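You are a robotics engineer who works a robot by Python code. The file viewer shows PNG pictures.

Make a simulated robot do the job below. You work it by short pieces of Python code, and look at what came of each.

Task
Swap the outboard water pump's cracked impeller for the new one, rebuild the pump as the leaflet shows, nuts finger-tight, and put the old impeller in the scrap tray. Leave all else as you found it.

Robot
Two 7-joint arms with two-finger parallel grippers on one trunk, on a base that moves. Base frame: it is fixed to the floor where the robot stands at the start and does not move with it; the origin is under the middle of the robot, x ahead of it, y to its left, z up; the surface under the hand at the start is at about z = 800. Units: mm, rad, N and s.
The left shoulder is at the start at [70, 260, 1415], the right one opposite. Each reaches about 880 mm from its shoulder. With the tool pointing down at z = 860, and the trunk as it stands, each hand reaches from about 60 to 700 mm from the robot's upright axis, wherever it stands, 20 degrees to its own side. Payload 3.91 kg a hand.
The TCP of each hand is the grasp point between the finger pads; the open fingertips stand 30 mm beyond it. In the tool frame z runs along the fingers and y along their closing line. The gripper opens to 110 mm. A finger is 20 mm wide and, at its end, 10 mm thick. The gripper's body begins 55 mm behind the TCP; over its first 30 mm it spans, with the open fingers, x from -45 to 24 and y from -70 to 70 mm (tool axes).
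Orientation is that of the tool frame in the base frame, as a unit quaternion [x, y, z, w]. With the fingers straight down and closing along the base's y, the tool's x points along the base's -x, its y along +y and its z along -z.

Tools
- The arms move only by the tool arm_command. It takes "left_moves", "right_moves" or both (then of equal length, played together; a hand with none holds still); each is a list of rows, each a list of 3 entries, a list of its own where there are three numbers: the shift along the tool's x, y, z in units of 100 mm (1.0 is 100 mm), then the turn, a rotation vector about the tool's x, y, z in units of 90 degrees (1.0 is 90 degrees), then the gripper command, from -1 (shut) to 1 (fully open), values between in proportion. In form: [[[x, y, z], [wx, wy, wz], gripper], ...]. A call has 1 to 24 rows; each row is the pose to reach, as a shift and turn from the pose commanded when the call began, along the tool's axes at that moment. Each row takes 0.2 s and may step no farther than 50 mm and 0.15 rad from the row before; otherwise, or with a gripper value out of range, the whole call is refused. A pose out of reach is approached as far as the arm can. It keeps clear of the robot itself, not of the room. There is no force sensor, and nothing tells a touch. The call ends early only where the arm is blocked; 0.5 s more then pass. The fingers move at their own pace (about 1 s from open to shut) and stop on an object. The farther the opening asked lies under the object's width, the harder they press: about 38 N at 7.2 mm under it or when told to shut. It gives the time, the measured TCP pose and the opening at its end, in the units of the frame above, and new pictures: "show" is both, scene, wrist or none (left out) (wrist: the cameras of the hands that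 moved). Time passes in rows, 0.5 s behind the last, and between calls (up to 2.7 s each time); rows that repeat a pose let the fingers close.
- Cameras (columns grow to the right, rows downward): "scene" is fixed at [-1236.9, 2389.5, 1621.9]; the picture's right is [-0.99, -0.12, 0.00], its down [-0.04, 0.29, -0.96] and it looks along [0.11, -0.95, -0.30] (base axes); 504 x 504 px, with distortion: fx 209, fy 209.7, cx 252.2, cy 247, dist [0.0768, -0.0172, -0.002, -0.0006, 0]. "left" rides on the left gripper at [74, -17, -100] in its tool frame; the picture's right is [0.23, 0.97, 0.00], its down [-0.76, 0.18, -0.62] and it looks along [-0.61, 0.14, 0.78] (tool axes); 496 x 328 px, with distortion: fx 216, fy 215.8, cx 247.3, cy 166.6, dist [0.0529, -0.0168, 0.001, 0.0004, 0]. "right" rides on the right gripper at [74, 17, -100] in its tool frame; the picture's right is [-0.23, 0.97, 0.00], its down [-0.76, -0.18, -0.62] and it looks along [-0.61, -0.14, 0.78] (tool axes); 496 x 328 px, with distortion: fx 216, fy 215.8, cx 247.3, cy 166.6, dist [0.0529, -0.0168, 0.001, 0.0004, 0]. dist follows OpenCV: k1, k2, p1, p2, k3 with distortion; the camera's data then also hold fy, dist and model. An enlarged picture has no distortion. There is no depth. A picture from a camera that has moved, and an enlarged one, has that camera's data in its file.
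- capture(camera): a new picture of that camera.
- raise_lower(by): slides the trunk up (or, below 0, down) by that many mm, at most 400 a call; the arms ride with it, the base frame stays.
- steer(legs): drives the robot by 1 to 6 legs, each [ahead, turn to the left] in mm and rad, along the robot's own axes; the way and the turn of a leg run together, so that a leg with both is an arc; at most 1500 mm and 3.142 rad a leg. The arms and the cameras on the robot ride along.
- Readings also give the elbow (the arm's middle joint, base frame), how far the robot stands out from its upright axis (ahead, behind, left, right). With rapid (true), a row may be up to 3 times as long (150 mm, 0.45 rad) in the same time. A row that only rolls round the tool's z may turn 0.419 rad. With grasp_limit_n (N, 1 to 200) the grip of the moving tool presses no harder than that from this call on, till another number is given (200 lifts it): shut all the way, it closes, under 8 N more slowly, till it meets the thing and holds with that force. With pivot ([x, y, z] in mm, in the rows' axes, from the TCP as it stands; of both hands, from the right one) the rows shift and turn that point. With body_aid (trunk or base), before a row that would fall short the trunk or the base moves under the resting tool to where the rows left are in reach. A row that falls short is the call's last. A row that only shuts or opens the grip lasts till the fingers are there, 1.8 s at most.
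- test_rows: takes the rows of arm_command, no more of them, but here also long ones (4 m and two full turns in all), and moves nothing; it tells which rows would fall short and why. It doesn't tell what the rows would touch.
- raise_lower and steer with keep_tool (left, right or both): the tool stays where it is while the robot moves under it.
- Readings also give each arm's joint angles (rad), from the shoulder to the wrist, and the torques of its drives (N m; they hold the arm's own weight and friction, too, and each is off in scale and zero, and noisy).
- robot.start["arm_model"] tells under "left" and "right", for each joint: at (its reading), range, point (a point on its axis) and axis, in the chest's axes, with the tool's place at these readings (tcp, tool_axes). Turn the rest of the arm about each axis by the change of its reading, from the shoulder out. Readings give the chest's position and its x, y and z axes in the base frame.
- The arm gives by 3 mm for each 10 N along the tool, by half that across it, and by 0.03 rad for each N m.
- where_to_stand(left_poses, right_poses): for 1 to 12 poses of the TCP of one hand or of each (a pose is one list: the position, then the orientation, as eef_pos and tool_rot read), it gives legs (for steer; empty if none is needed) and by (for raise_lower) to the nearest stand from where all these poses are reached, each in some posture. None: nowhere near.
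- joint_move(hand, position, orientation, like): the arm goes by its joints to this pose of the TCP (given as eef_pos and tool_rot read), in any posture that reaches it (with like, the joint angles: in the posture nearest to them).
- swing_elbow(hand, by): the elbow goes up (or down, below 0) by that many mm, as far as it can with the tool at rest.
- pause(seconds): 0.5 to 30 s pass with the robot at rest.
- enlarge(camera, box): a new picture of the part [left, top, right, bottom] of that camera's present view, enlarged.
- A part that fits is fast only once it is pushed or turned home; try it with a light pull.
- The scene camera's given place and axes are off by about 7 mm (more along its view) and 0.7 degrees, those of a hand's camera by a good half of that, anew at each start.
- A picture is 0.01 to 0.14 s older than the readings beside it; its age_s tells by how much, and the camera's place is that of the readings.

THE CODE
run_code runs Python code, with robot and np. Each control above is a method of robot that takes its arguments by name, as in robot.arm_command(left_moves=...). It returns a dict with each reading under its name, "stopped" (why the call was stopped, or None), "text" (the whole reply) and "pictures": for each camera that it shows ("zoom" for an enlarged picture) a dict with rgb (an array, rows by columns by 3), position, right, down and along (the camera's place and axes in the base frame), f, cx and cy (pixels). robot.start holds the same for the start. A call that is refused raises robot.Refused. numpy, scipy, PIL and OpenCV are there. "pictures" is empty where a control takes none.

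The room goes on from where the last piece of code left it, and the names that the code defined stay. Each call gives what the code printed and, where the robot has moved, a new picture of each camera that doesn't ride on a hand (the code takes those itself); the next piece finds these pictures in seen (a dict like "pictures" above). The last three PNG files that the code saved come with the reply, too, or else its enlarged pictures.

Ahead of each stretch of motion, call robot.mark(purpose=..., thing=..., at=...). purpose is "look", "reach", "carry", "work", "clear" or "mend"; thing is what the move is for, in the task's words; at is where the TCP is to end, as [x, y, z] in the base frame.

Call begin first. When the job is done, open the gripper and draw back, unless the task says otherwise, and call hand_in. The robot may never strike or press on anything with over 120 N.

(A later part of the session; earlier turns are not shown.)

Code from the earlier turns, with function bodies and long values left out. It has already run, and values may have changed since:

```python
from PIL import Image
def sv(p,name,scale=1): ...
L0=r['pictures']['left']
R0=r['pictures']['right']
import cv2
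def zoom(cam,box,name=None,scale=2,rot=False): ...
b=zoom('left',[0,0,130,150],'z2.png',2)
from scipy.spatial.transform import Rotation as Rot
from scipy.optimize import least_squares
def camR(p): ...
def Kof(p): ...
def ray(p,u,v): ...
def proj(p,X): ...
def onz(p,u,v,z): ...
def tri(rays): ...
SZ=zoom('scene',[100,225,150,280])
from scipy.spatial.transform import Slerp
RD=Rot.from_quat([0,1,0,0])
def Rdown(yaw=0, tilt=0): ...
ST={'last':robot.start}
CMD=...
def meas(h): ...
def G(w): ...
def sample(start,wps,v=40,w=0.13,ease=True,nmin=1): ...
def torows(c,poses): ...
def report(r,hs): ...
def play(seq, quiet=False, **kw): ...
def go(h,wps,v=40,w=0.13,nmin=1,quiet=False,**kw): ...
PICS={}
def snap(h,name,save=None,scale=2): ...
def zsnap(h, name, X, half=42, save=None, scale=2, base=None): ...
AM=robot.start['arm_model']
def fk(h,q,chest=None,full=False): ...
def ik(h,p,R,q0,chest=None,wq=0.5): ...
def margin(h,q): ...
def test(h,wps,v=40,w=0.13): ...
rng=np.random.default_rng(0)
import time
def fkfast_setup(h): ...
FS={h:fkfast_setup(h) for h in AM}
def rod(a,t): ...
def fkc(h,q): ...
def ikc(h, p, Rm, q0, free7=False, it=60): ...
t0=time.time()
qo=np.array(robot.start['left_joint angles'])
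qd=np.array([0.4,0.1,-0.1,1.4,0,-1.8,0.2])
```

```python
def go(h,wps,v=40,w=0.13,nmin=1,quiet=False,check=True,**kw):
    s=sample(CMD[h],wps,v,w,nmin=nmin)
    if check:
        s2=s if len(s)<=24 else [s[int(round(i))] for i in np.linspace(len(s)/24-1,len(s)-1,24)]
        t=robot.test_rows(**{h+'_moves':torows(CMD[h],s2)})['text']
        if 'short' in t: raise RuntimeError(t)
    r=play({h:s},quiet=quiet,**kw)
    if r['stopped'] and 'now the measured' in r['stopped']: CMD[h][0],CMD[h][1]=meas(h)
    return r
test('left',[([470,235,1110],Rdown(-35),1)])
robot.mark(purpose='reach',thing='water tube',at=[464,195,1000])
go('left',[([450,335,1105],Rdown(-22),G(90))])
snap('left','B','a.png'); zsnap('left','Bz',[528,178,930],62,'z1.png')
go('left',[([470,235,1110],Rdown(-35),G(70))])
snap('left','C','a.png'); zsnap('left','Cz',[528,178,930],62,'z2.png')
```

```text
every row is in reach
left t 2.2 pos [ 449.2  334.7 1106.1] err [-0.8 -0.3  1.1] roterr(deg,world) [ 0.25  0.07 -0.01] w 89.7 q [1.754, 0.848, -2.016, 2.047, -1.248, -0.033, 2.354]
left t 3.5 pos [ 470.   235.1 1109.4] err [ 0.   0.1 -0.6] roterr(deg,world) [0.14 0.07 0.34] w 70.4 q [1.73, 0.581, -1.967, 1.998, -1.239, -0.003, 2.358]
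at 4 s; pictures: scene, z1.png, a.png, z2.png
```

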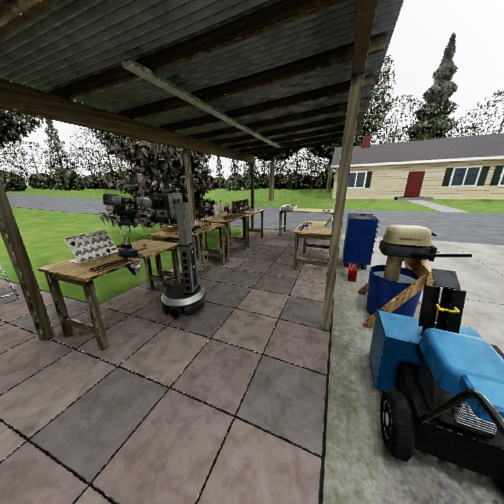

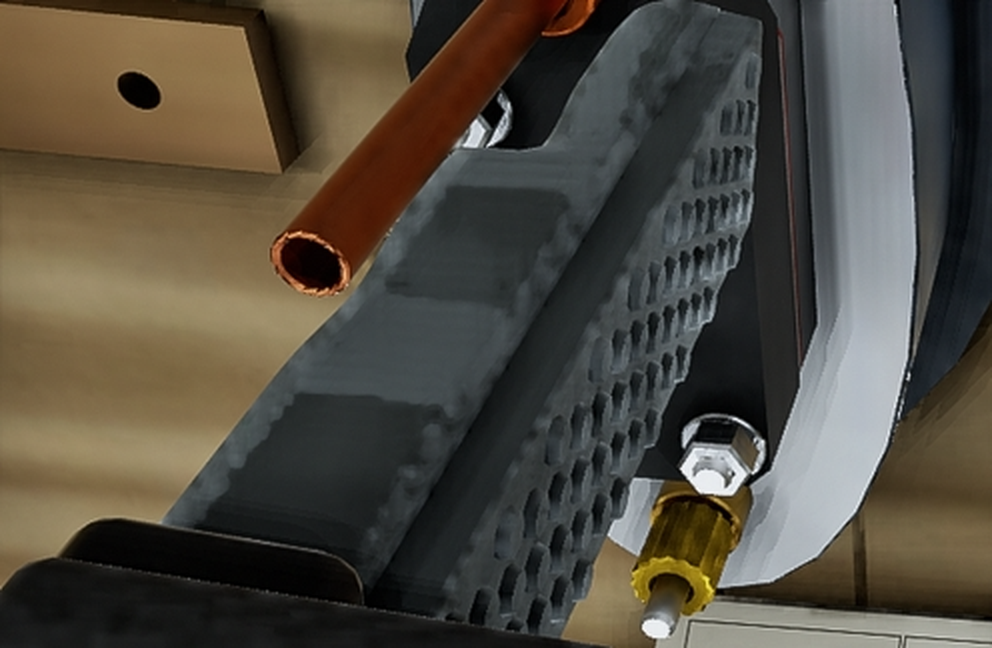

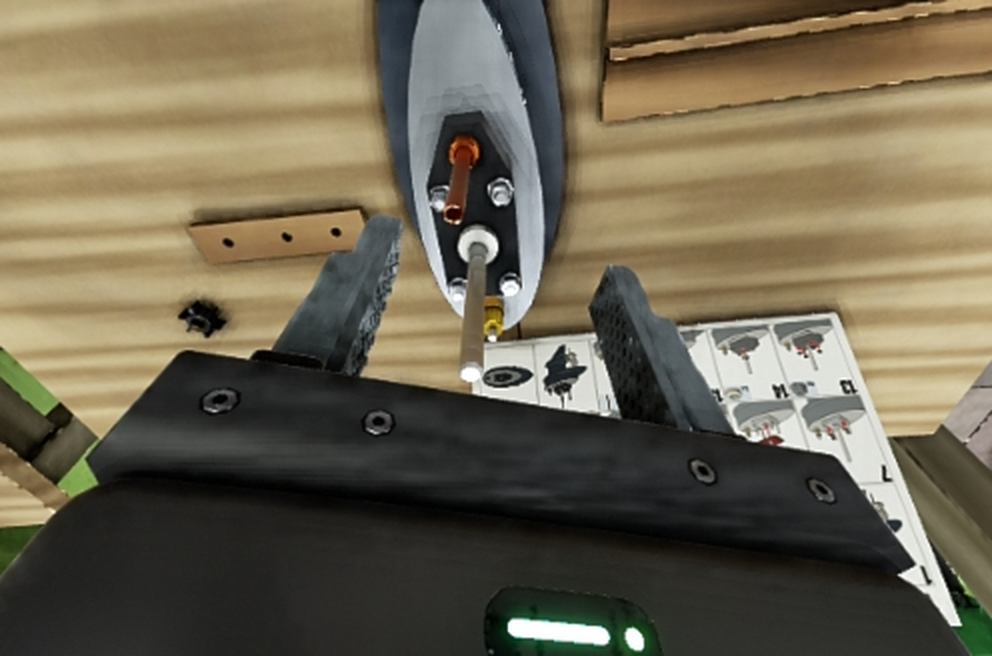

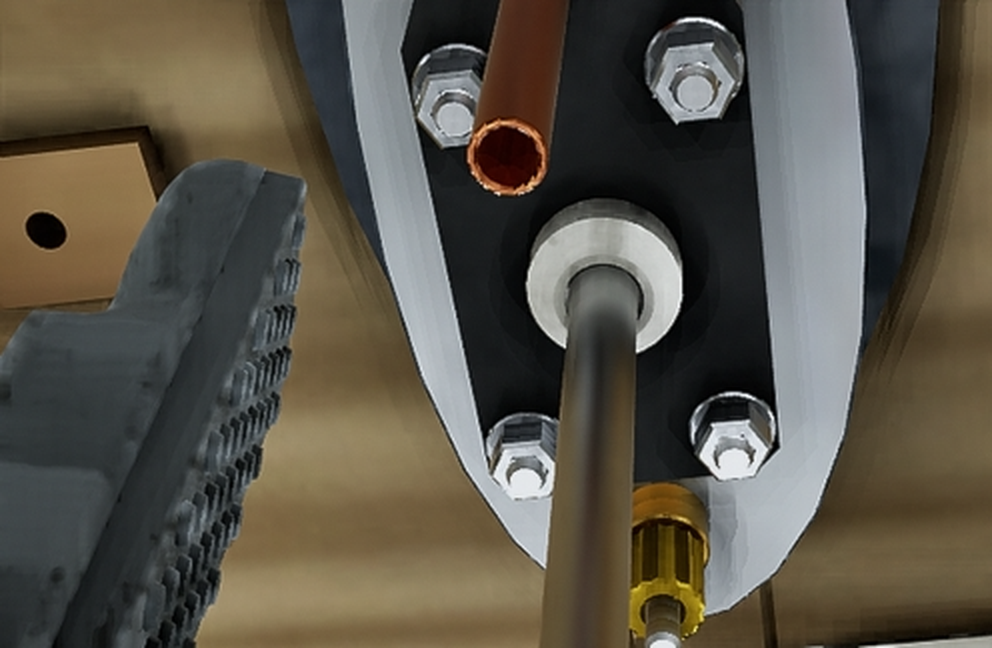

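```python
def zbox(h,name,uv,half=41,save=None,scale=2):
    H,W=(504,504) if h=='scene' else (328,496); hh=half*H/W
    u=np.clip(uv[0],half,W-half); v=np.clip(uv[1],hh,H-hh)
    p=zoom(h,[u-half,v-hh,u+half,v+hh],save,scale); p['hand']=h
    if h!='scene': p['tcp']=meas(h)
    PICS[name]=p; return p
zbox('left','C1',(235,92),41,'z1.png')
zbox('left','C2',(240,165),41,'z2.png')
zbox('left','C3',(140,130),60,'z3.png')
P=PICS
obs={'tube':[('Bz',312,263),('Cz',508,157)],'FL':[('L0z',168,512),('Bz',710,479),('Cz',734,462)],'RL':[('L0z',150,262),('Cz',694,93)],'shift':[('L0z',140,607),('Bz',656,628),('C',492,336)],'h1':[('Bz',139,90),('Cz',45,231)]}
for k,o in obs.items(): print(k,tri([ray(P[n],u/2,v/2) for n,u,v in o]))
```

```text
tube (array([ 465.05,  215.92, 1021.02]), [0.4539220637936191, 0.45392206379358346])
FL (array([568.33, 208.39, 932.63]), [0.2791046972017545, 0.6812935259484684, 0.7157919988754792])
RL (array([498.77, 227.31, 931.71]), [0.24472578122460165, 0.244725781224475])
shift (array([616.08, 174.79, 918.69]), [0.4507031864943775, 1.0374829526556497, 0.831627378353065])
h1 (array([518.33,  44.  , 803.59]), [0.6472486841035563, 0.6472486841035328])
at 4 s; pictures: z1.png, z2.png, z3.png
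```

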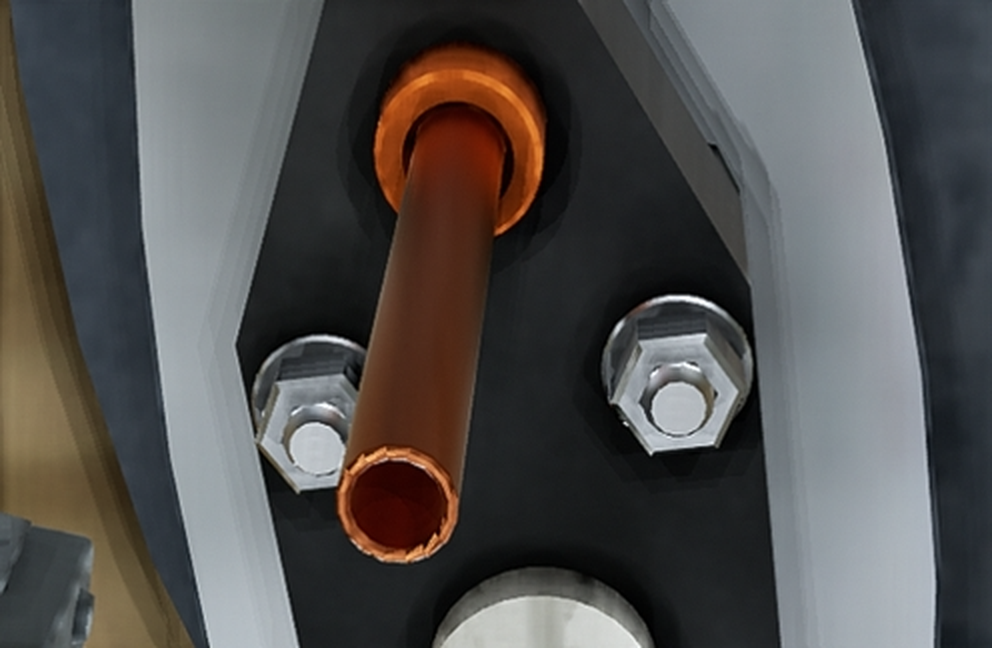

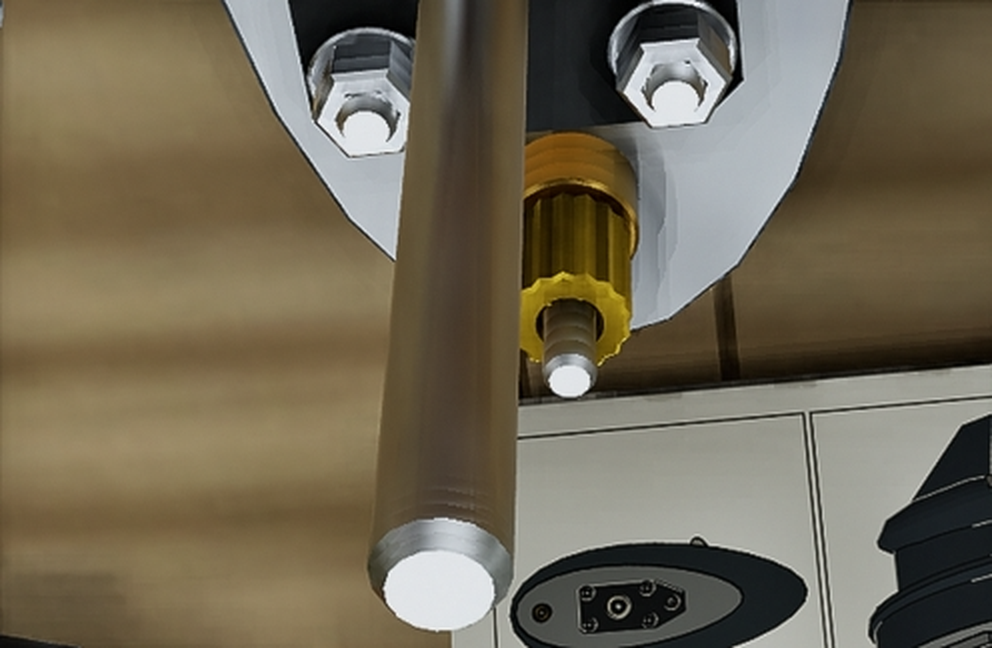

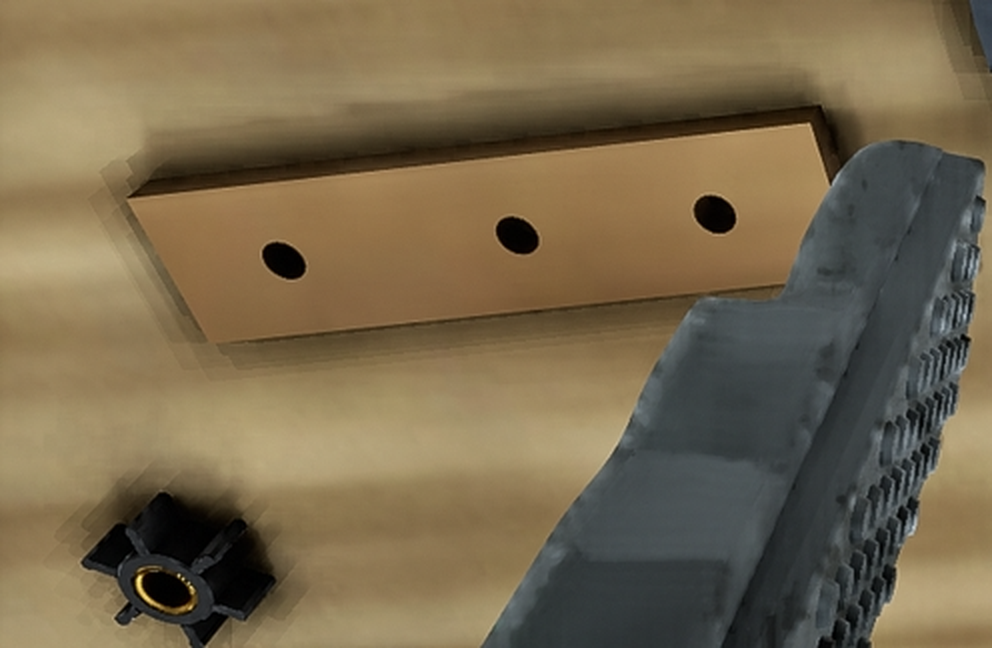

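```python
def oz(n,u,v,z,s=2): return onz(PICS[n],u/s,v/s,z)
S={'FL':oz('C2',677,102,932),'FR':oz('C2',367,131,932),'RL':oz('C1',677,407,932),'RR':oz('C1',315,447,932)}
for k in S: print(k,S[k])
c=np.mean(list(S.values()),0); print('centre',c, np.linalg.norm(S['FL']-S['RL']),np.linalg.norm(S['FL']-S['FR']), np.degrees(np.arctan2(*(S['FL']-S['RL']+S['FR']-S['RR'])[1::-1])))
def vert(n,u,v,xy,s=2):
    o,w=ray(PICS[n],u/s,v/s); t=np.dot(np.array(xy[:2])-o[:2],w[:2])/np.dot(w[:2],w[:2]); X=o+t*w; return X,np.linalg.norm(X[:2]-xy[:2])
print('ring',tri([ray(P['Cz'],605/2,287/2),ray(b,76/2,350/2)]))
print('shaft top',vert('C2',440,589,c), 'ring top',vert('Cz',605,287,c))
print('flange RL',vert('C1',677,366,S['RL']),'nut top',vert('C1',680,393,S['RL']))
def dia(n,a,b_,z): return np.linalg.norm(oz(n,*a,z)-oz(n,*b_,z))
print('flange',dia('C1',(603,362),(752,368),920),'nut AC',dia('C1',(612,398),(748,388),929),'stud',dia('C1',(645,404),(712,402),931),'bore',dia('C1',(640,393),(718,391),929))
print('ring',dia('Cz',(527,290),(683,286),928),'bore',dia('Cz',(565,292),(646,290),928),'shaft',dia('C2',(367,572),(514,572),1055))
print('tube',dia('C1',(338,503),(460,503),1021),'grom',dia('C1',(375,152),(544,155),930),dia('C1',(403,155),(514,157),930))
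print('grom top',vert('C1',459,154,[465.05,215.92]))
for uv in((284,260),(517,235),(715,214)): print('hole',oz('C3',*uv,806))
print('hole dia',dia('C3',(694,214),(737,214),806),dia('C3',(496,235),(540,235),806),dia('C3',(262,260),(306,260),806))
print('board',oz('C3',130,198,806),oz('C3',812,123,806),oz('C3',208,343,806), vert('C3',820,106,oz('C3',812,123,806)))
print('imp',tri([ray(P['C3'],166/2,590/2),ray(P['R0imp'],490/2,35/2)]))
SZ2=zoom('scene',[100,215,142,257],'z1.png')
zbox('left','C4',(330,180),110,'z2.png')
```

```text
FL [569.71 208.7  932.  ]
FR [559.1  169.53 932.  ]
RL [498.72 227.48 932.  ]
RR [488.23 188.41 932.  ]
centre [528.94 198.53 932.  ] 73.43763013799538 40.58278644214658 -14.86634707548719
ring (array([527.11, 199.25, 929.11]), [0.4012007453634391, 0.40120074536337147])
shaft top (array([ 528.99,  198.64, 1057.96]), np.float64(0.1256328544351895)) ring top (array([528.96, 198.57, 926.07]), np.float64(0.04241489899336055))
flange RL (array([498.77, 227.63, 919.66]), np.float64(0.1556345194565767)) nut top (array([498.84, 227.84, 927.92]), np.float64(0.38565589180315774))
flange 16.957284284108308 nut AC 15.113168251104025 stud 7.3966459482003115 bore 8.648619342992347
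ring 28.282165560464993 bore 14.701815720418054 shaft 12.264605257984668
tube 9.34406684865361 grom 17.61947192594229 11.579130157326064
grom top (array([465.22, 216.17, 932.73]), np.float64(0.30735712414812333))
hole [489.42 -60.79 806.  ]
hole [505.04  -2.72 806.  ]
hole [518.14  45.76 806.  ]
hole dia 10.484583956585308 10.80879603254601 10.906104084022296
board [462.69 -83.66 806.  ] [506.89  80.39 806.  ] [500.8  -95.61 806.  ] (array([506.53,  80.18, 796.43]), np.float64(0.4171024073050827))
imp (array([ 556.4 , -157.52,  813.22]), [0.7083643371896199, 0.7083643371895609])
at 4 s; pictures: z1.png, z2.png
```

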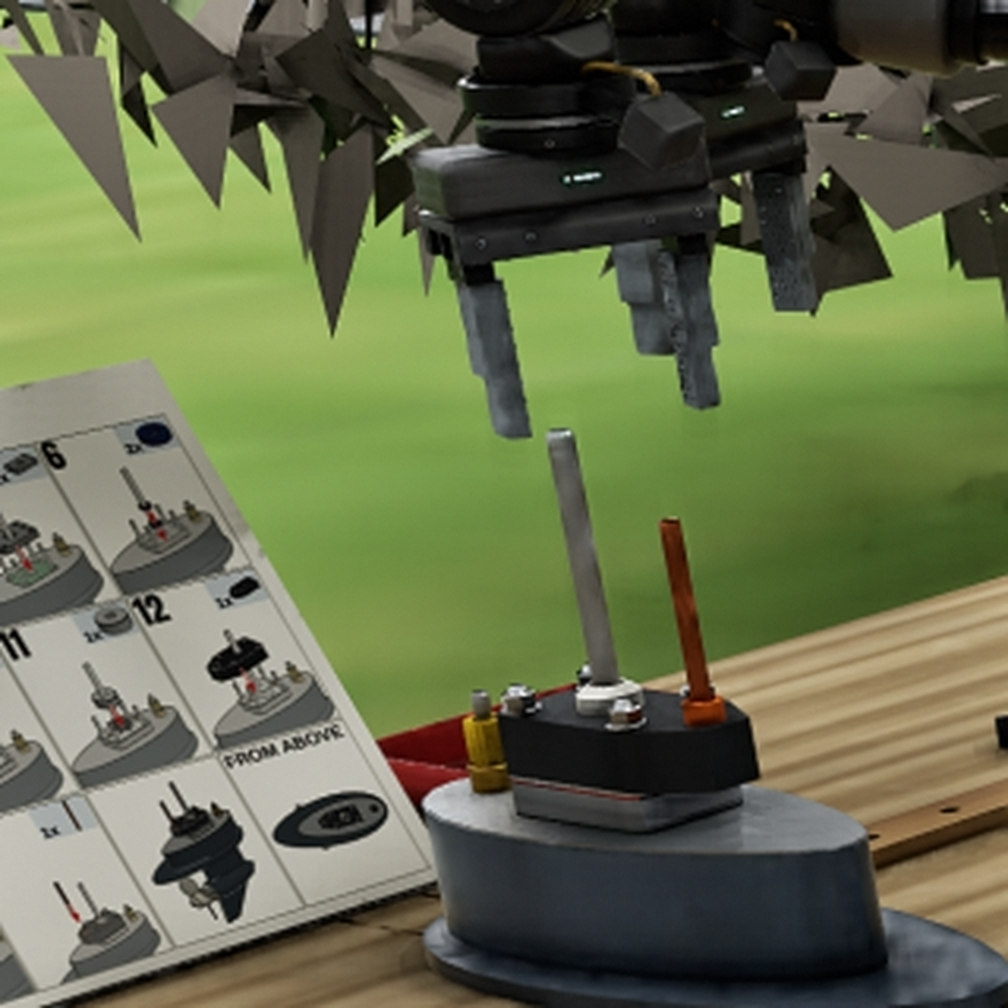

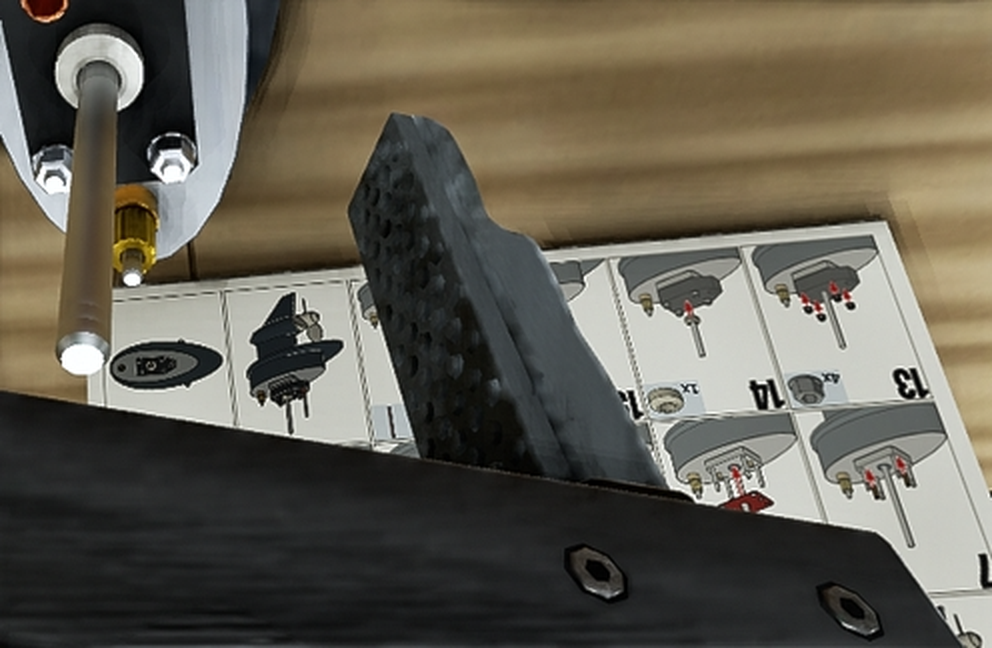

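```python
pl,Rl=meas('left'); pr,Rr=meas('right')
wl=ST['last']['left_grip_width']
pts=[([529,198.5,1058],(561,431)),([465.05,215.9,1021],(669,520)),([616.1,174.8,918.7],(479,693)),([569.7,208.7,932],(519,686)),([498.7,227.5,932],(624,700)),([505,-2.7,806],(949,810)),([518.1,45.8,806],(873,836))]
def adj(p,x):
    q=dict(p); Rm=Rot.from_rotvec(x[:3]).as_matrix()@camR(p); q['right'],q['down'],q['along']=Rm.T; q['position']=np.array(p['position'])+x[3:6]; return q
def f(x):
    q=adj(SZ2,x); return np.r_[np.concatenate([proj(q,X)[0]*2-np.array(uv) for X,uv in pts]),x[3:]/7*2,x[:3]/0.012*2]
s=least_squares(f,np.zeros(6),x_scale=[.01]*3+[5]*3); XS=s.x; print(XS,s.fun[:14])
def overlay(p,segs,name,scale=2,col=(255,255,0)):
    im=cv2.resize(p['rgb'],None,fx=scale,fy=scale,interpolation=cv2.INTER_CUBIC).copy()
    for sg in segs:
        uv=(proj(p,np.array(sg))+0.0)*scale
        cv2.polylines(im,[np.round(uv*8).astype(np.int32)],False,col,1,cv2.LINE_AA,3)
    Image.fromarray(im).save(name)
def box(x0,x1,y0,y1,z0,z1):
    a=[[x0,y0],[x1,y0],[x1,y1],[x0,y1],[x0,y0]]
    return [np.array([[*k,z] for k in a],float) for z in(z0,z1)]+[np.array([[*k,z0],[*k,z1]],float) for k in a[:4]]
def circ(c,r,n=48): t=np.linspace(0,2*np.pi,n); return np.c_[c[0]+r*np.cos(t),c[1]+r*np.sin(t),np.full(n,c[2])]
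q=adj(SZ2,XS)
segs=box(-45,24,-70,70,-55,-85)+box(-10,10,wl/2,wl/2+10,30,0)+box(-10,10,-wl/2,-wl/2-10,30,0)+[circ([0,0,-111],37),circ([74,-17,-100],2)]
overlay(q,[Rl.apply(sg)+pl for sg in segs],'z1.png',3)
Z=adj(zoom('scene',[110,215,220,325],'z2.png'),XS)
print('table front edge',onz(adj(SZ,XS),793/2,600/2,797),onz(adj(SZ,XS),855/2,590/2,797),onz(adj(SZ,XS),0,910/2,797), 'plate tip',onz(adj(SZ,XS),820/2,562/2,807))
print(onz(L0,930/2,198/2,797),onz(L0,670/2,0,797))
```

```text
[-0.   -0.01  0.01 -0.42  2.11 -1.88] [-1.15  0.17  3.06 -1.36  2.98 -1.63 -3.84  1.4  -0.48  2.75  2.33 -1.25 -2.9  -0.13]
table front edge [300.2  286.74 797.  ] [272.8  265.33 797.  ] [417.42 762.69 797.  ] plate tip [307.94 245.02 807.  ]
[451.64 838.84 797.  ] [374.77 554.18 797.  ]
at 4 s; pictures: z1.png, z2.png
```

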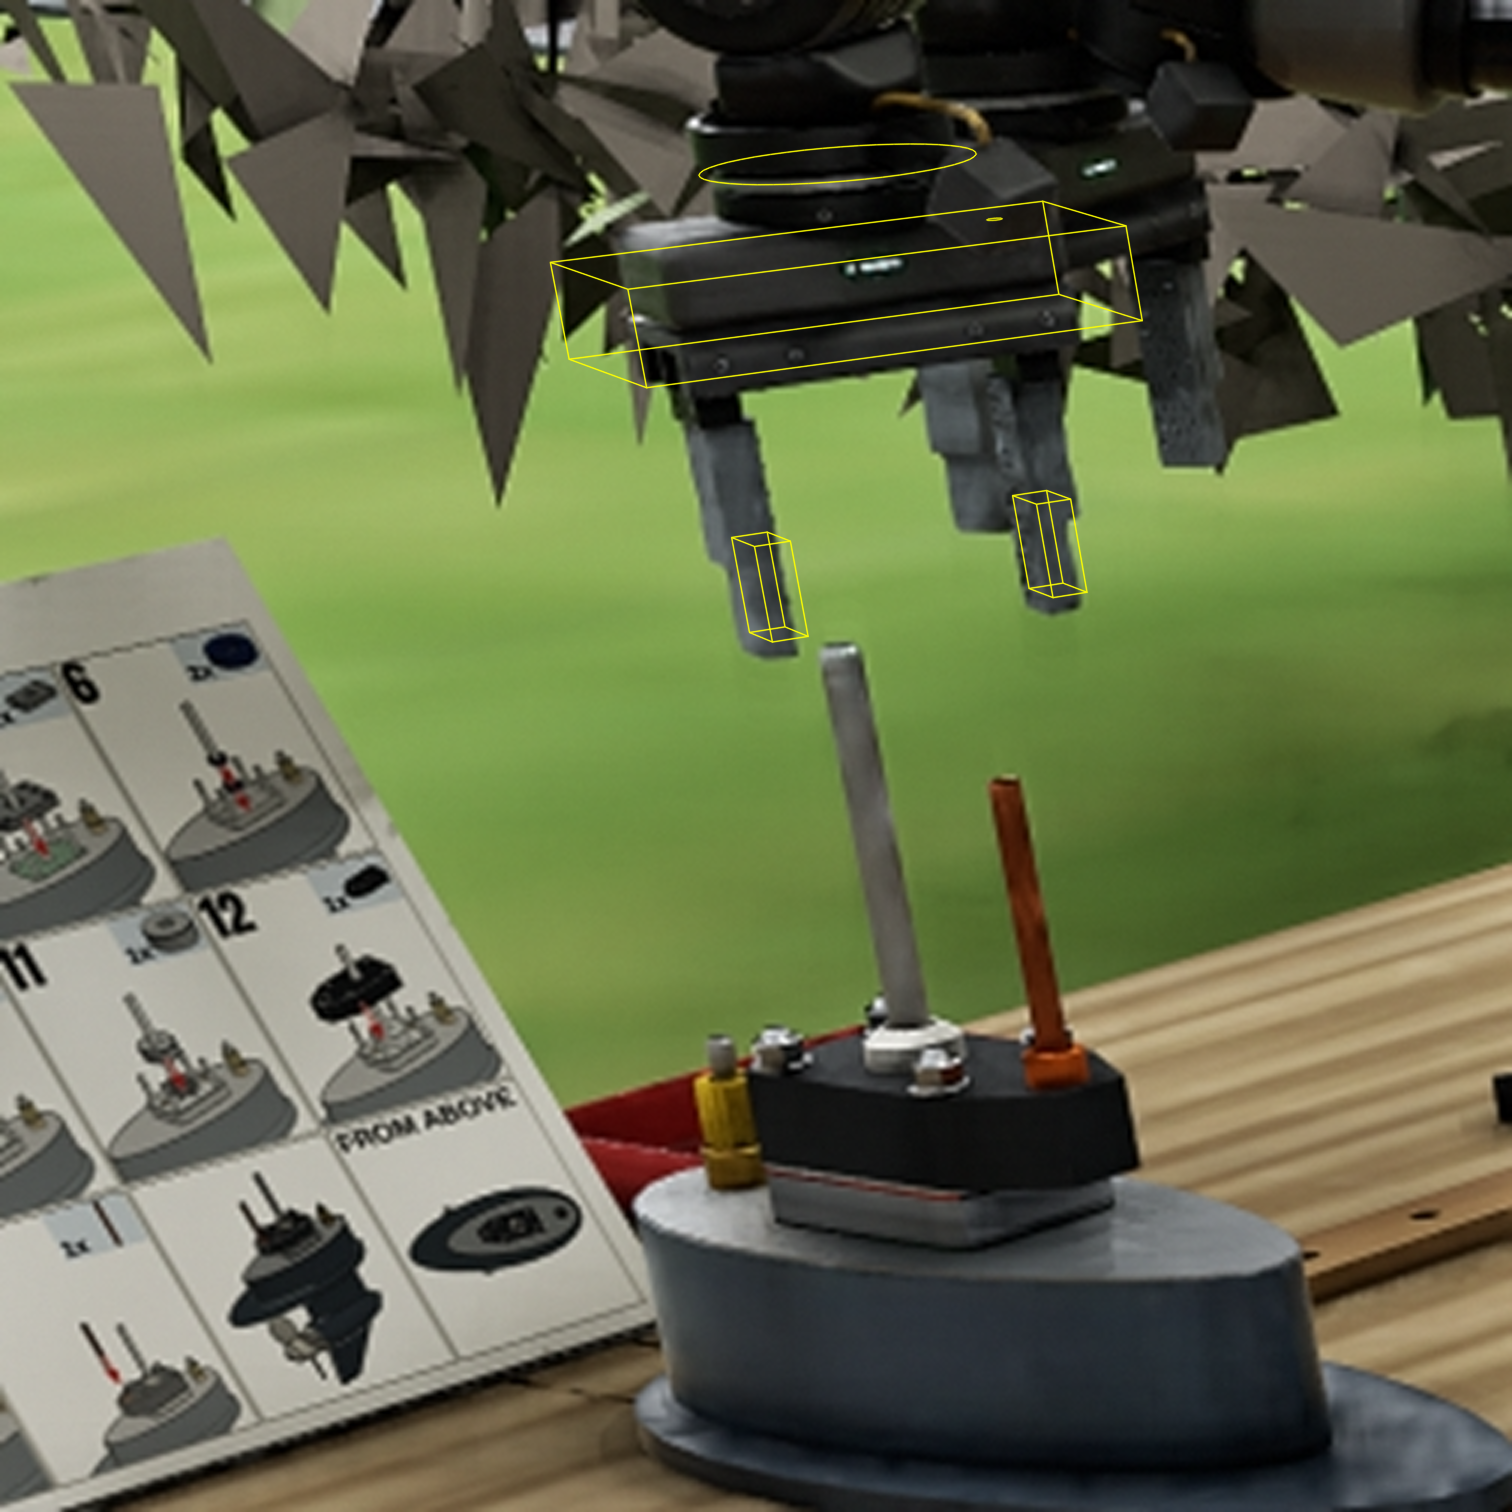

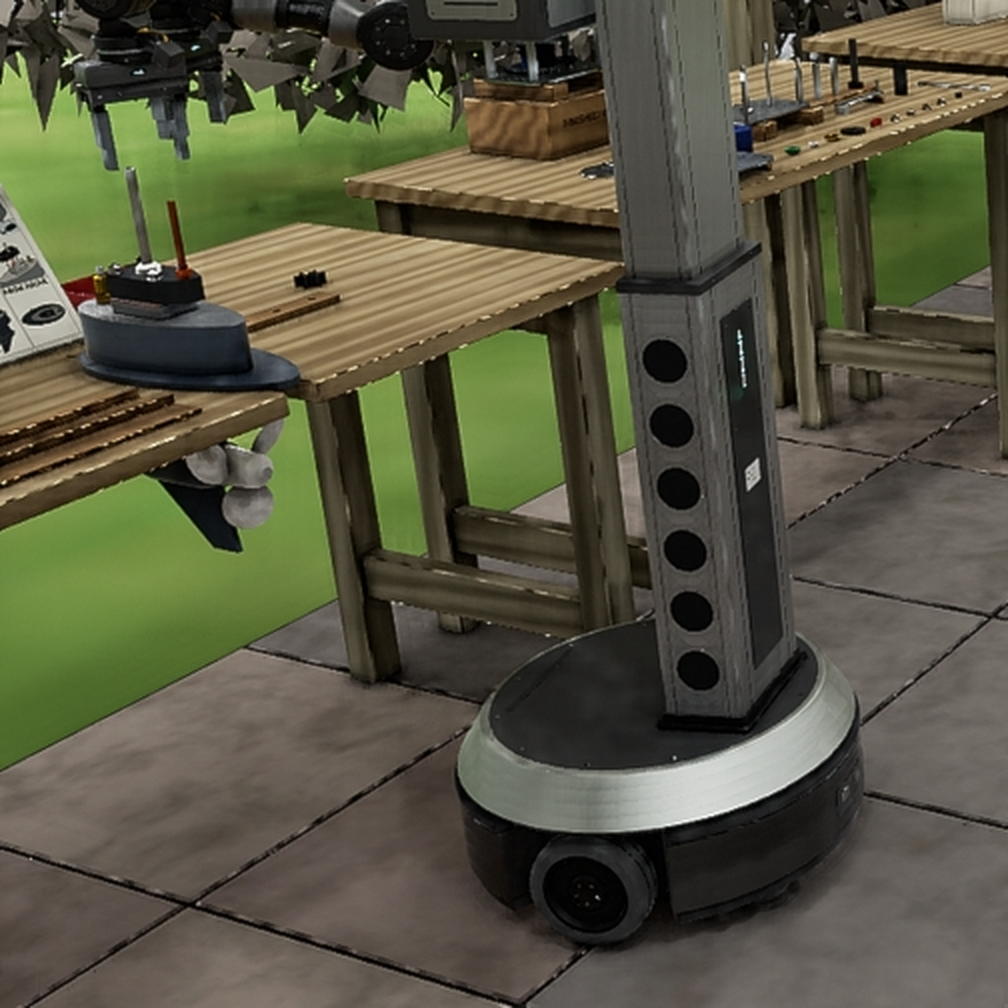

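```python
def Rlean(psi,th): return Rdown(psi,-th)   # wrist leans toward azimuth psi, camera on top
def tochest(p,R,base):
    bx,by,hd,cz=base; Rz=Rot.from_euler('z',-hd,degrees=True)
    return Rz.apply(np.array(p)-[bx,by,cz]),(Rz*R).as_matrix()
Q0=np.array([1.3,0.5,-1.6,1.6,-1.0,0,0.])
def feas(h,p,R,base,q0=Q0):
    pc,Rc=tochest(p,R,base); q,e,m,pts=ikc(h,pc,Rc,q0,True,35)
    q7=(q[6]+np.pi)%(2*np.pi)-np.pi
    return (m if e<2 else -9),q7,q
def scan(h,N,base,psis,th=30):
    s=''
    for ps in psis:
        R=Rlean(ps,th); m,q7,q=feas(h,np.array(N)-R.apply([0,0,25]),R,base)
        s+=('    .     ' if m<0 else ' %4.2f/%4.1f'%(m,q7))
    return s
cen=np.array([529,198.5])
for base in([1,0,0,1415],[100,20,18,1415],[100,20,18,1330],[150,40,15,1330]):
    print('BASE',base)
    for k in S:
        be=np.degrees(np.arctan2(*(S[k][:2]-cen)[::-1])); ps=be+np.arange(-100,101,20)
        print(k,' '.join('%9.0f'%x for x in ps))
        for h in('left','right'):
            if h=='right' and base[2]==0: continue
            print(h[0],' ',scan(h,[*S[k][:2],928],base,ps))
```

```text
BASE [1, 0, 0, 1415]
FL       -86       -66       -46       -26        -6        14        34        54        74        94       114
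l    0.02/ 1.0    .         .         .         .         .         .      0.29/-3.0 0.49/-2.6 0.59/-2.3 0.65/-2.0
FR      -144      -124      -104       -84       -64       -44       -24        -4        16        36        56
l    0.26/ 0.6 0.18/ 0.9 0.09/ 1.0    .         .         .         .         .         .      0.06/-3.1 0.38/-2.9
RL        36        56        76        96       116       136       156       176       196       216       236
l    0.31/ 3.1 0.47/-2.9 0.56/-2.6 0.63/-2.3 0.68/-2.0 0.66/-1.7 0.59/-1.3 0.58/-0.7 0.36/ 0.2 0.23/ 0.8 0.18/ 1.1
RR      -266      -246      -226      -206      -186      -166      -146      -126      -106       -86       -66
l    0.63/-2.2 0.67/-1.9 0.63/-1.6 0.57/-1.2 0.57/-0.6 0.32/ 0.3 0.21/ 0.9 0.17/ 1.1 0.13/ 1.3 0.08/ 1.5 0.00/ 1.6
BASE [100, 20, 18, 1415]
FL       -86       -66       -46       -26        -6        14        34        54        74        94       114
l       .         .         .         .         .         .      0.11/ 2.8 0.32/-2.9 0.49/-2.6 0.57/-2.3 0.63/-2.0
r    0.62/-1.8 0.57/-2.1 0.46/-2.4 0.29/-2.7 0.04/-3.1    .         .         .         .         .         .     
FR      -144      -124      -104       -84       -64       -44       -24        -4        16        36        56
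l    0.14/ 0.6 0.03/ 0.9    .         .         .         .         .         .         .      0.14/ 2.8 0.38/-2.8
r    0.48/-0.4 0.64/-1.0 0.65/-1.5 0.64/-1.8 0.60/-2.1 0.54/-2.4 0.41/-2.8 0.19/ 2.9    .         .         .     
RL        36        56        76        96       116       136       156       176       196       216       236
l    0.09/ 2.8 0.45/-2.9 0.54/-2.5 0.61/-2.3 0.65/-2.0 0.61/-1.7 0.56/-1.3 0.56/-0.6 0.27/ 0.4 0.16/ 0.9 0.12/ 1.2
r       .         .         .         .         .         .         .         .      0.08/ 0.3 0.27/-0.2 0.44/-0.9
RR      -266      -246      -226      -206      -186      -166      -146      -126      -106       -86       -66
l    0.61/-2.2 0.65/-1.9 0.59/-1.6 0.55/-1.2 0.48/-0.4 0.22/ 0.5 0.11/ 0.9 0.04/ 1.2 0.00/ 1.4    .         .     
r       .         .         .         .         .      0.06/ 0.6 0.26/ 0.0 0.50/-0.8 0.61/-1.3 0.65/-1.7 0.63/-2.0
BASE [100, 20, 18, 1330]
FL       -86       -66       -46       -26        -6        14        34        54        74        94       114
l       .         .         .         .         .      0.03/ 2.5    .      0.41/-2.8 0.54/-2.5 0.63/-2.2 0.68/-1.8
r    0.65/-1.6 0.62/-1.9 0.53/-2.3 0.38/-2.6 0.15/ 3.0    .         .         .         .         .         .     
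FR      -144      -124      -104       -84       -64       -44       -24        -4        16        36        56
l    0.09/ 0.8 0.01/ 1.0    .         .         .         .         .         .      0.06/ 2.6    .      0.46/-2.7
r    0.38/-0.0 0.55/-0.7 0.62/-1.2 0.70/-1.6 0.66/-2.0 0.59/-2.3 0.49/-2.7    .      0.09/ 2.6    .         .     
RL        36        56        76        96       116       136       156       176       196       216       236
l    0.11/ 3.0 0.50/-2.7 0.59/-2.4 0.65/-2.1 0.52/-1.8 0.42/-1.4 0.36/-0.9 0.35/-0.0 0.24/ 0.7 0.15/ 1.1 0.09/ 1.3
r       .         .         .         .         .         .         .         .      0.01/ 0.6 0.16/ 0.2 0.36/-0.5
RR      -266      -246      -226      -206      -186      -166      -146      -126      -106       -86       -66
l    0.62/-2.0 0.50/-1.7 0.40/-1.3 0.35/-0.7 0.35/ 0.1 0.17/ 0.8 0.06/ 1.1 0.01/ 1.3    .         .      0.01/ 1.8
r       .         .         .         .         .      0.00/ 0.8 0.14/ 0.4 0.37/-0.3 0.51/-0.9 0.57/-1.4 0.66/-1.8
BASE [150, 40, 15, 1330]
FL       -86       -66       -46       -26        -6        14        34        54        74        94       114
l    0.03/ 1.6    .         .         .         .         .      0.09/ 3.0 0.50/-2.7 0.60/-2.4 0.67/-2.1 0.55/-1.7
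r    0.62/-1.5 0.60/-1.9 0.53/-2.2 0.40/-2.5    .      0.00/ 2.7    .         .         .         .         .     
FR      -144      -124      -104       -84       -64       -44       -24        -4        16        36        56
l    0.03/ 1.1    .         .         .         .         .         .         .      0.02/ 2.8 0.13/-3.1 0.54/-2.6
r    0.25/ 0.2 0.47/-0.5 0.50/-1.1 0.58/-1.6 0.68/-1.9 0.62/-2.2 0.50/-2.6 0.09/ 3.1    .         .         .     
RL        36        56        76        96       116       136       156       176       196       216       236
l    0.23/-3.0 0.56/-2.6 0.56/-2.3 0.43/-2.0 0.31/-1.7 0.23/-1.2 0.17/-0.5 0.17/ 0.6 0.09/ 1.2 0.03/ 1.4 0.02/ 1.6
r       .         .         .         .         .         .         .         .         .      0.03/ 0.4 0.24/-0.2
RR      -266      -246      -226      -206      -186      -166      -146      -126      -106       -86       -66
l    0.41/-1.9 0.30/-1.6 0.21/-1.1 0.17/-0.3 0.14/ 0.7    .         .         .         .         .      0.03/ 2.1
r       .         .         .         .         .         .         .      0.22/-0.0 0.41/-0.8 0.46/-1.3 0.56/-1.7
at 4 s; pictures: none, as the robot has not moved
```

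```python
def toolcam(p):
    # camera in the tool frame, as given
    t,R=p['tcp']; q=dict(p); q['position']=R.inv().apply(np.array(p['position'])-t)
    M=R.inv().as_matrix()@camR(p); q['right'],q['down'],q['along']=M.T; return q
for n in('L0','B','C'): q=toolcam(P[n]); print(n,q['position'],np.round(q['right'],4).tolist(),np.round(q['along'],4).tolist())
f1=zbox('left','Cf1',(185,130),41); f2=zbox('left','Cf2',(310,155),41)
w=70.4
fs=box(-10,10,w/2,w/2+10,30,0)+box(-10,10,-w/2,-w/2-10,30,0)
overlay(toolcam(f1),fs,'z1.png'); overlay(toolcam(f2),fs,'z2.png')
```

```text
L0 [ 74.17 -16.45 -99.9 ] [0.2306, 0.9731, -0.001] [-0.6059, 0.1443, 0.7824]
B [ 74.82 -16.95 -99.66] [0.2265, 0.974, -0.001] [-0.6084, 0.1423, 0.7808]
C [  75.77  -18.65 -100.14] [0.2287, 0.9735, -0.0001] [-0.6079, 0.1429, 0.781]
at 4 s; pictures: z1.png, z2.png
```

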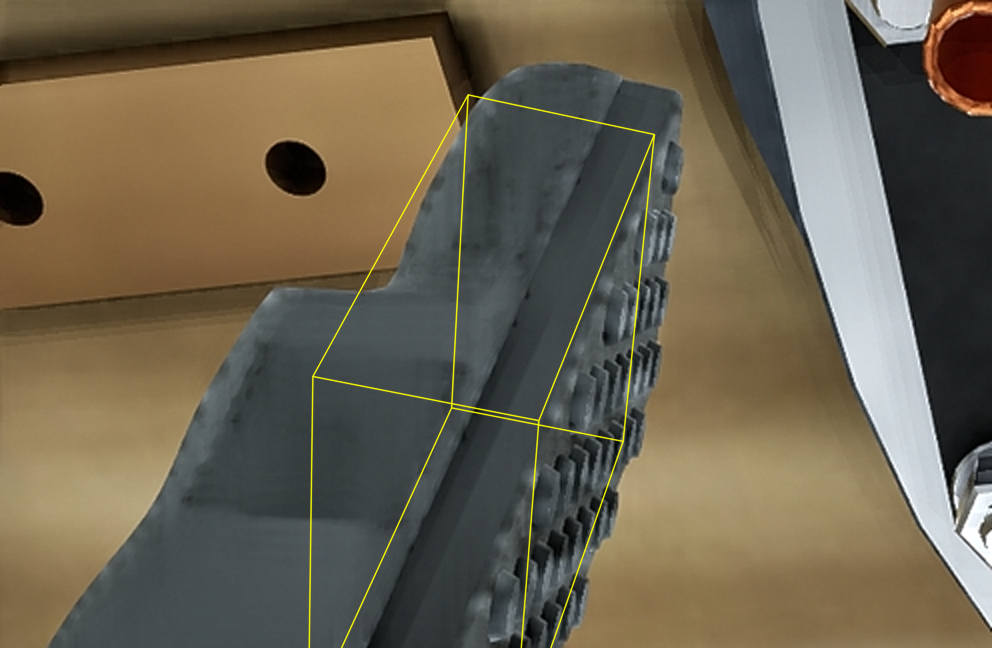

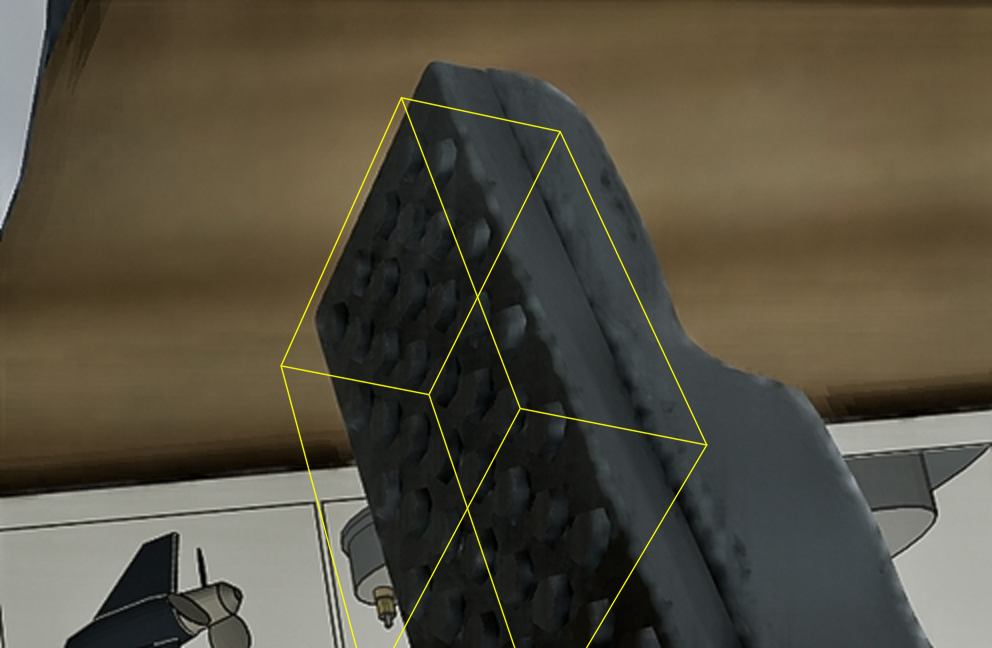

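```python
for n in('L0','L0z','B','Bz','C','Cz','C1','C2','C3','Cf1','Cf2'): print(n,P[n]['position'],np.round(P[n]['right'],4).tolist(),np.round(P[n]['along'],4).tolist(),P[n]['f'],P[n]['cx'],P[n]['cy'])
q=robot.start['pictures']; print(q.keys())
for n in ('R0','A'): 
    q=toolcam(P[n]); print(n,q['position'],np.round(q['right'],4).tolist(),np.round(q['along'],4).tolist())
print(robot.test_rows(left_moves=[[[0,0,0],[0,0,0],0.28]]))
print(fk('left',ST['last']['left_joint angles'])[0],CMD['left'][0])
```

```text
L0 [ 391.9  435.1 1175.5] [-0.2286, 0.9735, 0.0009] [0.6062, 0.1432, -0.7824] 216.0 247.3 166.6
L0z [ 391.9  435.1 1175.5] [-0.2286, 0.9735, 0.0009] [0.6062, 0.1432, -0.7824] 480.7 558.3 360.4
B [ 373.6  346.6 1205.9] [0.1551, 0.9879, 0.0051] [0.6165, -0.0928, -0.7819] 216.0 247.3 166.6
Bz [ 373.6  346.6 1205.9] [0.1551, 0.9879, 0.0051] [0.6165, -0.0928, -0.7819] 856.5 622.8 247.3
C [ 397.2  262.6 1209.7] [0.3655, 0.9308, 0.0019] [0.5803, -0.2262, -0.7823] 216.0 247.3 166.6
Cz [ 397.2  262.6 1209.7] [0.3655, 0.9308, 0.0019] [0.5803, -0.2262, -0.7823] 858.1 335.4 314.6
C1 [ 397.2  262.6 1209.7] [0.3655, 0.9308, 0.0019] [0.5803, -0.2262, -0.7823] 1290.4 320.9 607.7
C2 [ 397.2  262.6 1209.7] [0.3655, 0.9308, 0.0019] [0.5803, -0.2262, -0.7823] 1273.5 290.8 174.4
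C3 [ 397.2  262.6 1209.7] [0.3655, 0.9308, 0.0019] [0.5803, -0.2262, -0.7823] 891.5 682.1 314.3
Cf1 [ 397.2  262.6 1209.7] [0.3655, 0.9308, 0.0019] [0.5803, -0.2262, -0.7823] 1277.2 612.8 380.8
Cf2 [ 397.2  262.6 1209.7] [0.3655, 0.9308, 0.0019] [0.5803, -0.2262, -0.7823] 1275.3 -118.7 233.5
dict_keys(['scene', 'right', 'left'])
R0 [  74.4   18.3 -100.9] [-0.228, 0.9737, -0.0008] [-0.608, -0.1418, 0.7812]
A [  74.9    17.6  -100.05] [-0.2272, 0.9738, 0.0005] [-0.6068, -0.142, 0.7821]
{'stopped': None, 'text': 'every row is in reach', 'every row is in reach': '', 'pictures': {}}
[ 468.65  235.26 1110.26] [ 470.  235. 1110.]
at 4 s; pictures: scene
```

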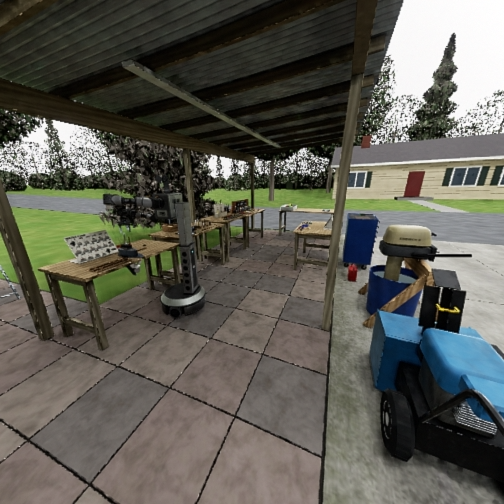

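```python
def nominal(h):
    s=1 if h=='left' else -1; a=np.radians(13.2); t=np.radians(38.6)
    r=np.array([s*np.sin(a),np.cos(a),0]); al=np.array([-np.cos(a)*np.sin(t),s*np.sin(a)*np.sin(t),np.cos(t)])
    return np.array([74.5,-s*17.4,-100.2]),np.array([r,np.cross(al,r),al]).T
NOM={h:nominal(h) for h in('left','right')}
HE={'left':np.zeros(6),'right':np.zeros(6),'scene':XS.copy()}
DP={}
def key(p): return (p['hand'],)+tuple(np.round(p['position'],1))+tuple(np.round(p['right'],4))
def toolpose(p,dp=None):
    # tool pose that belongs to a hand picture (camera data and TCP reading averaged)
    t0,M0=NOM[p['hand']]; Rm=camR(p)@M0.T; t=np.array(p['position'])-Rm@t0
    if np.linalg.norm(t-p['tcp'][0])<4: t=0.5*(t+p['tcp'][0])
    if dp is None: dp=DP.get(key(p))
    if dp is not None: Rm=rod3(dp[:3])@Rm; t=t+dp[3:]
    return t,Rm
def rod3(v):
    n=np.linalg.norm(v); return np.eye(3) if n<1e-12 else rod(np.array(v)/n,n)
def camtool(p,he=None):
    h=p['hand']; he=HE[h] if he is None else he; t0,M0=NOM[h]; q=dict(p)
    q['position']=t0+he[3:]; q['right'],q['down'],q['along']=(rod3(he[:3])@M0).T; return q
def cal(p,he=None,dp=None):
    if isinstance(p,str): p=PICS[p]
    if p['hand']=='scene': return adj(p,HE['scene'] if he is None else he)
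    q=camtool(p,he); t,Rm=toolpose(p,dp)
    q['position']=t+Rm@q['position']
    for k in('right','down','along'): q[k]=Rm@q[k]
    return q
def pj(q,X):
    if q.get('dist') is not None: return proj(q,X)[0]
    d=np.array(X)-q['position']; z=d@q['along']; return np.array([q['cx']+q['f']*(d@q['right'])/z,q['cy']+q['f']*(d@q['down'])/z])
SZ2['hand']='scene'; PICS['SZ2']=SZ2
OBS=[('Bz','tube',312,263),('Cz','tube',508,157),('C1','tube',399,504),('L0z','FL',168,512),('Bz','FL',710,479),('C2','FL',677,102),('L0z','RL',150,262),('C1','RL',677,407),('C1','RR',315,447),('C2','FR',367,131),
 ('L0z','shift',140,607),('Bz','shift',656,628),('C2','shift',570,380),('Bz','h1',139,90),('C3','h1',715,214),('C2','shaft',440,589),
 ('SZ2','shaft',561,431),('SZ2','tube',669,520),('SZ2','shift',479,693),('SZ2','FL',519,686),('SZ2','RL',624,700),('SZ2','h1',873,836)]
FOBS=[('Cf1',[9.5,-35.2-.5,30],682,92),('Cf2',[9.5,35.2+.5,30],432,62),('Cf2',[-9.5,35.2+.5,30],316,316),('L0z',[9.5,-54.9-.5,30],775,440),('Bz',[9.5,-44.85-.5,30],762,22)]
WOBS=[('SZ2',Rl.apply([0,40.2,30])+pl,771/1.5,651/1.5),('SZ2',Rl.apply([0,-40.2,30])+pl,1054/1.5,605/1.5)]
LM={'tube':np.array([465,216,1025.]),'shift':np.array([616,175,922.]),'h1':np.array([518,45,808.]),'shaft':np.array([529,198.5,1062.]),**{k:S[k]+[0,0,4] for k in S}}
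def BA(sp=0.5,sr=0.0015,verbose=True):
    keys=sorted({key(PICS[o[0]]) for o in OBS if PICS[o[0]]['hand']!='scene'}); names=sorted({o[1] for o in OBS})
    x0=np.concatenate([HE['left'],HE['right'],HE['scene']]+[DP.get(k,np.zeros(6)) for k in keys]+[LM[n] for n in names])
    ki={k:18+6*i for i,k in enumerate(keys)}; ni={n:18+6*len(keys)+3*i for i,n in enumerate(names)}; hi={'left':0,'right':6,'scene':12}
    pk={o[0]:key(PICS[o[0]]) for o in OBS+WOBS}
    def f(x):
        r=[]; C={}
        for n in pk:
            p=PICS[n]; h=p['hand']; C[n]=cal(p,x[hi[h]:hi[h]+6],None if h=='scene' else x[ki[pk[n]]:ki[pk[n]]+6])
        for n,l,u,v in OBS: r+=list((pj(C[n],x[ni[l]:ni[l]+3])*2-[u,v])/2.)
        for n,X,u,v in WOBS: r+=list((pj(C[n],X)*2-[u,v])/2.)
        for n,X,u,v in FOBS:
            h=PICS[n]['hand']; r+=list((pj(camtool(PICS[n],x[hi[h]:hi[h]+6]),X)*2-[u,v])/(PICS[n]['f']*2*0.4/150))
        for h in hi: r+=list(x[hi[h]:hi[h]+3]/(0.012 if h=='scene' else 0.006))+list(x[hi[h]+3:hi[h]+6]/(7 if h=='scene' else 3.5))
        for k in keys: r+=list(x[ki[k]:ki[k]+3]/sr)+list(x[ki[k]+3:ki[k]+6]/sp)
        L=lambda n:x[ni[n]:ni[n]+3]
        st=np.array([L(k) for k in('FL','FR','RL','RR')]); r+=list((st[:,2]-st[:,2].mean())/0.05)+list((st.mean(0)-L('shaft'))[:2]/0.15)+list((st[0]+st[3]-st[1]-st[2])[:2]/0.15)
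        return np.array(r)
    s=least_squares(f,x0,x_scale=np.concatenate([[.01]*3+[3]*3]*(3+len(keys))+[[3]*3]*len(names)),loss='soft_l1',f_scale=2)
    x=s.x
    for h in hi: HE[h]=x[hi[h]:hi[h]+6]
    for k in keys: DP[k]=x[ki[k]:ki[k]+6]
    for n in names: LM[n]=x[ni[n]:ni[n]+3]
    if verbose:
        sd=np.sqrt(np.diag(np.linalg.pinv(s.jac.T@s.jac)))
        print('cost',round(s.cost,1),'n',len(OBS))
        for h in('left','right'): print(h,np.degrees(HE[h][:3]),HE[h][3:],'sd',sd[hi[h]+3:hi[h]+6])
        for n in names: print(' ',n,LM[n],sd[ni[n]:ni[n]+3])
        allo=OBS+WOBS+FOBS
        for i,o in enumerate(allo):
            if np.abs(s.fun[2*i:2*i+2]).max()>2.2: print('  big',o,s.fun[2*i:2*i+2])
        print('pose corr',[round(float(np.linalg.norm(DP[k][3:])),1) for k in keys])
BA()
```

```text
cost 8.2 n 22
left [ 0.03  0.13 -0.  ] [-0.88 -2.57 -3.09] sd [0.64 0.4  0.6 ]
right [ 0. -0. -0.] [0. 0. 0.] sd [3.5 3.5 3.5]
  FL [567.01 206.78 937.5 ] [1.17 0.88 0.99]
  FR [556.55 168.09 937.5 ] [1.18 0.98 0.99]
  RL [497.11 225.55 937.5 ] [0.86 0.71 0.99]
  RR [486.63 186.84 937.5 ] [0.87 0.82 0.99]
  h1 [516.47  44.33 810.02] [1.75 1.87 1.94]
  shaft [ 526.84  196.86 1062.54] [1.   0.81 0.86]
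  shift [615.68 172.77 923.05] [1.55 1.18 1.25]
  tube [ 464.65  213.91 1024.7 ] [0.65 0.66 1.  ]
pose corr [0.8, 0.4, 0.3]
at 4 s; pictures: none, as the robot has not moved
```

```python
def look(h,name,X,half=41,save=None,scale=2):
    b0=robot.capture(camera=h)['pictures'][h]; b0['hand']=h
    if h!='scene': b0['tcp']=meas(h)
    uv=proj(cal(b0),X)[0]
    return zbox(h,name,uv,half,save,scale)
def fingers(p,w):
    t,Rm=toolpose(p); return [sg@Rm.T+t for sg in box(-10,10,w/2,w/2+10,30,10)+box(-10,10,-w/2,-w/2-10,30,10)]
def show(n,name,lms=None,extra=[],scale=2):
    p=PICS[n]; q=cal(p); im=cv2.resize(p['rgb'],None,fx=scale,fy=scale,interpolation=cv2.INTER_CUBIC).copy()
    for sg in extra:
        uv=proj(q,np.array(sg))*scale
        cv2.polylines(im,[np.round(uv*8).astype(np.int32)],False,(0,255,0),1,cv2.LINE_AA,3)
    for l in (LM if lms is None else lms):
        if (LM[l]-q['position'])@q['along']<20: continue
        u,v=proj(q,LM[l])[0]*scale
        if 0<u<im.shape[1] and 0<v<im.shape[0]:
            cv2.drawMarker(im,(int(round(u)),int(round(v))),(255,0,255),cv2.MARKER_CROSS,12,1); print(n,l,round(u*2/scale),round(v*2/scale))
    Image.fromarray(im).save(name)
robot.mark(purpose='reach',thing='water tube',at=[464.6,213.9,1018])
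go('left',[([464.6,213.9,1066],Rdown(-35),G(30))],v=25)
look('left','D1',[490,205,985],62); show('D1','z1.png',extra=fingers(P['D1'],ST['last']['left_grip_width']))
look('left','D2',[500,205,935],41); show('D2','z2.png')
look('left','D3',LM['h1'],41); show('D3','z3.png')
```

```text
left t 4.6 pos [ 465.9  212.2 1066.6] err [ 1.3 -1.7  0.6] roterr(deg,world) [ 0.07  0.22 -0.17] w 30.2 q [1.628, 0.515, -1.977, 1.946, -1.201, -0.087, 2.363]
D1 tube 499 283
D1 FL 669 564
D1 FR 433 587
D1 RL 646 160
D1 RR 368 191
D2 tube 476 424
D2 RL 696 239
D2 RR 281 286
D3 h1 504 335
at 5 s; pictures: scene, z1.png, z2.png, z3.png
```

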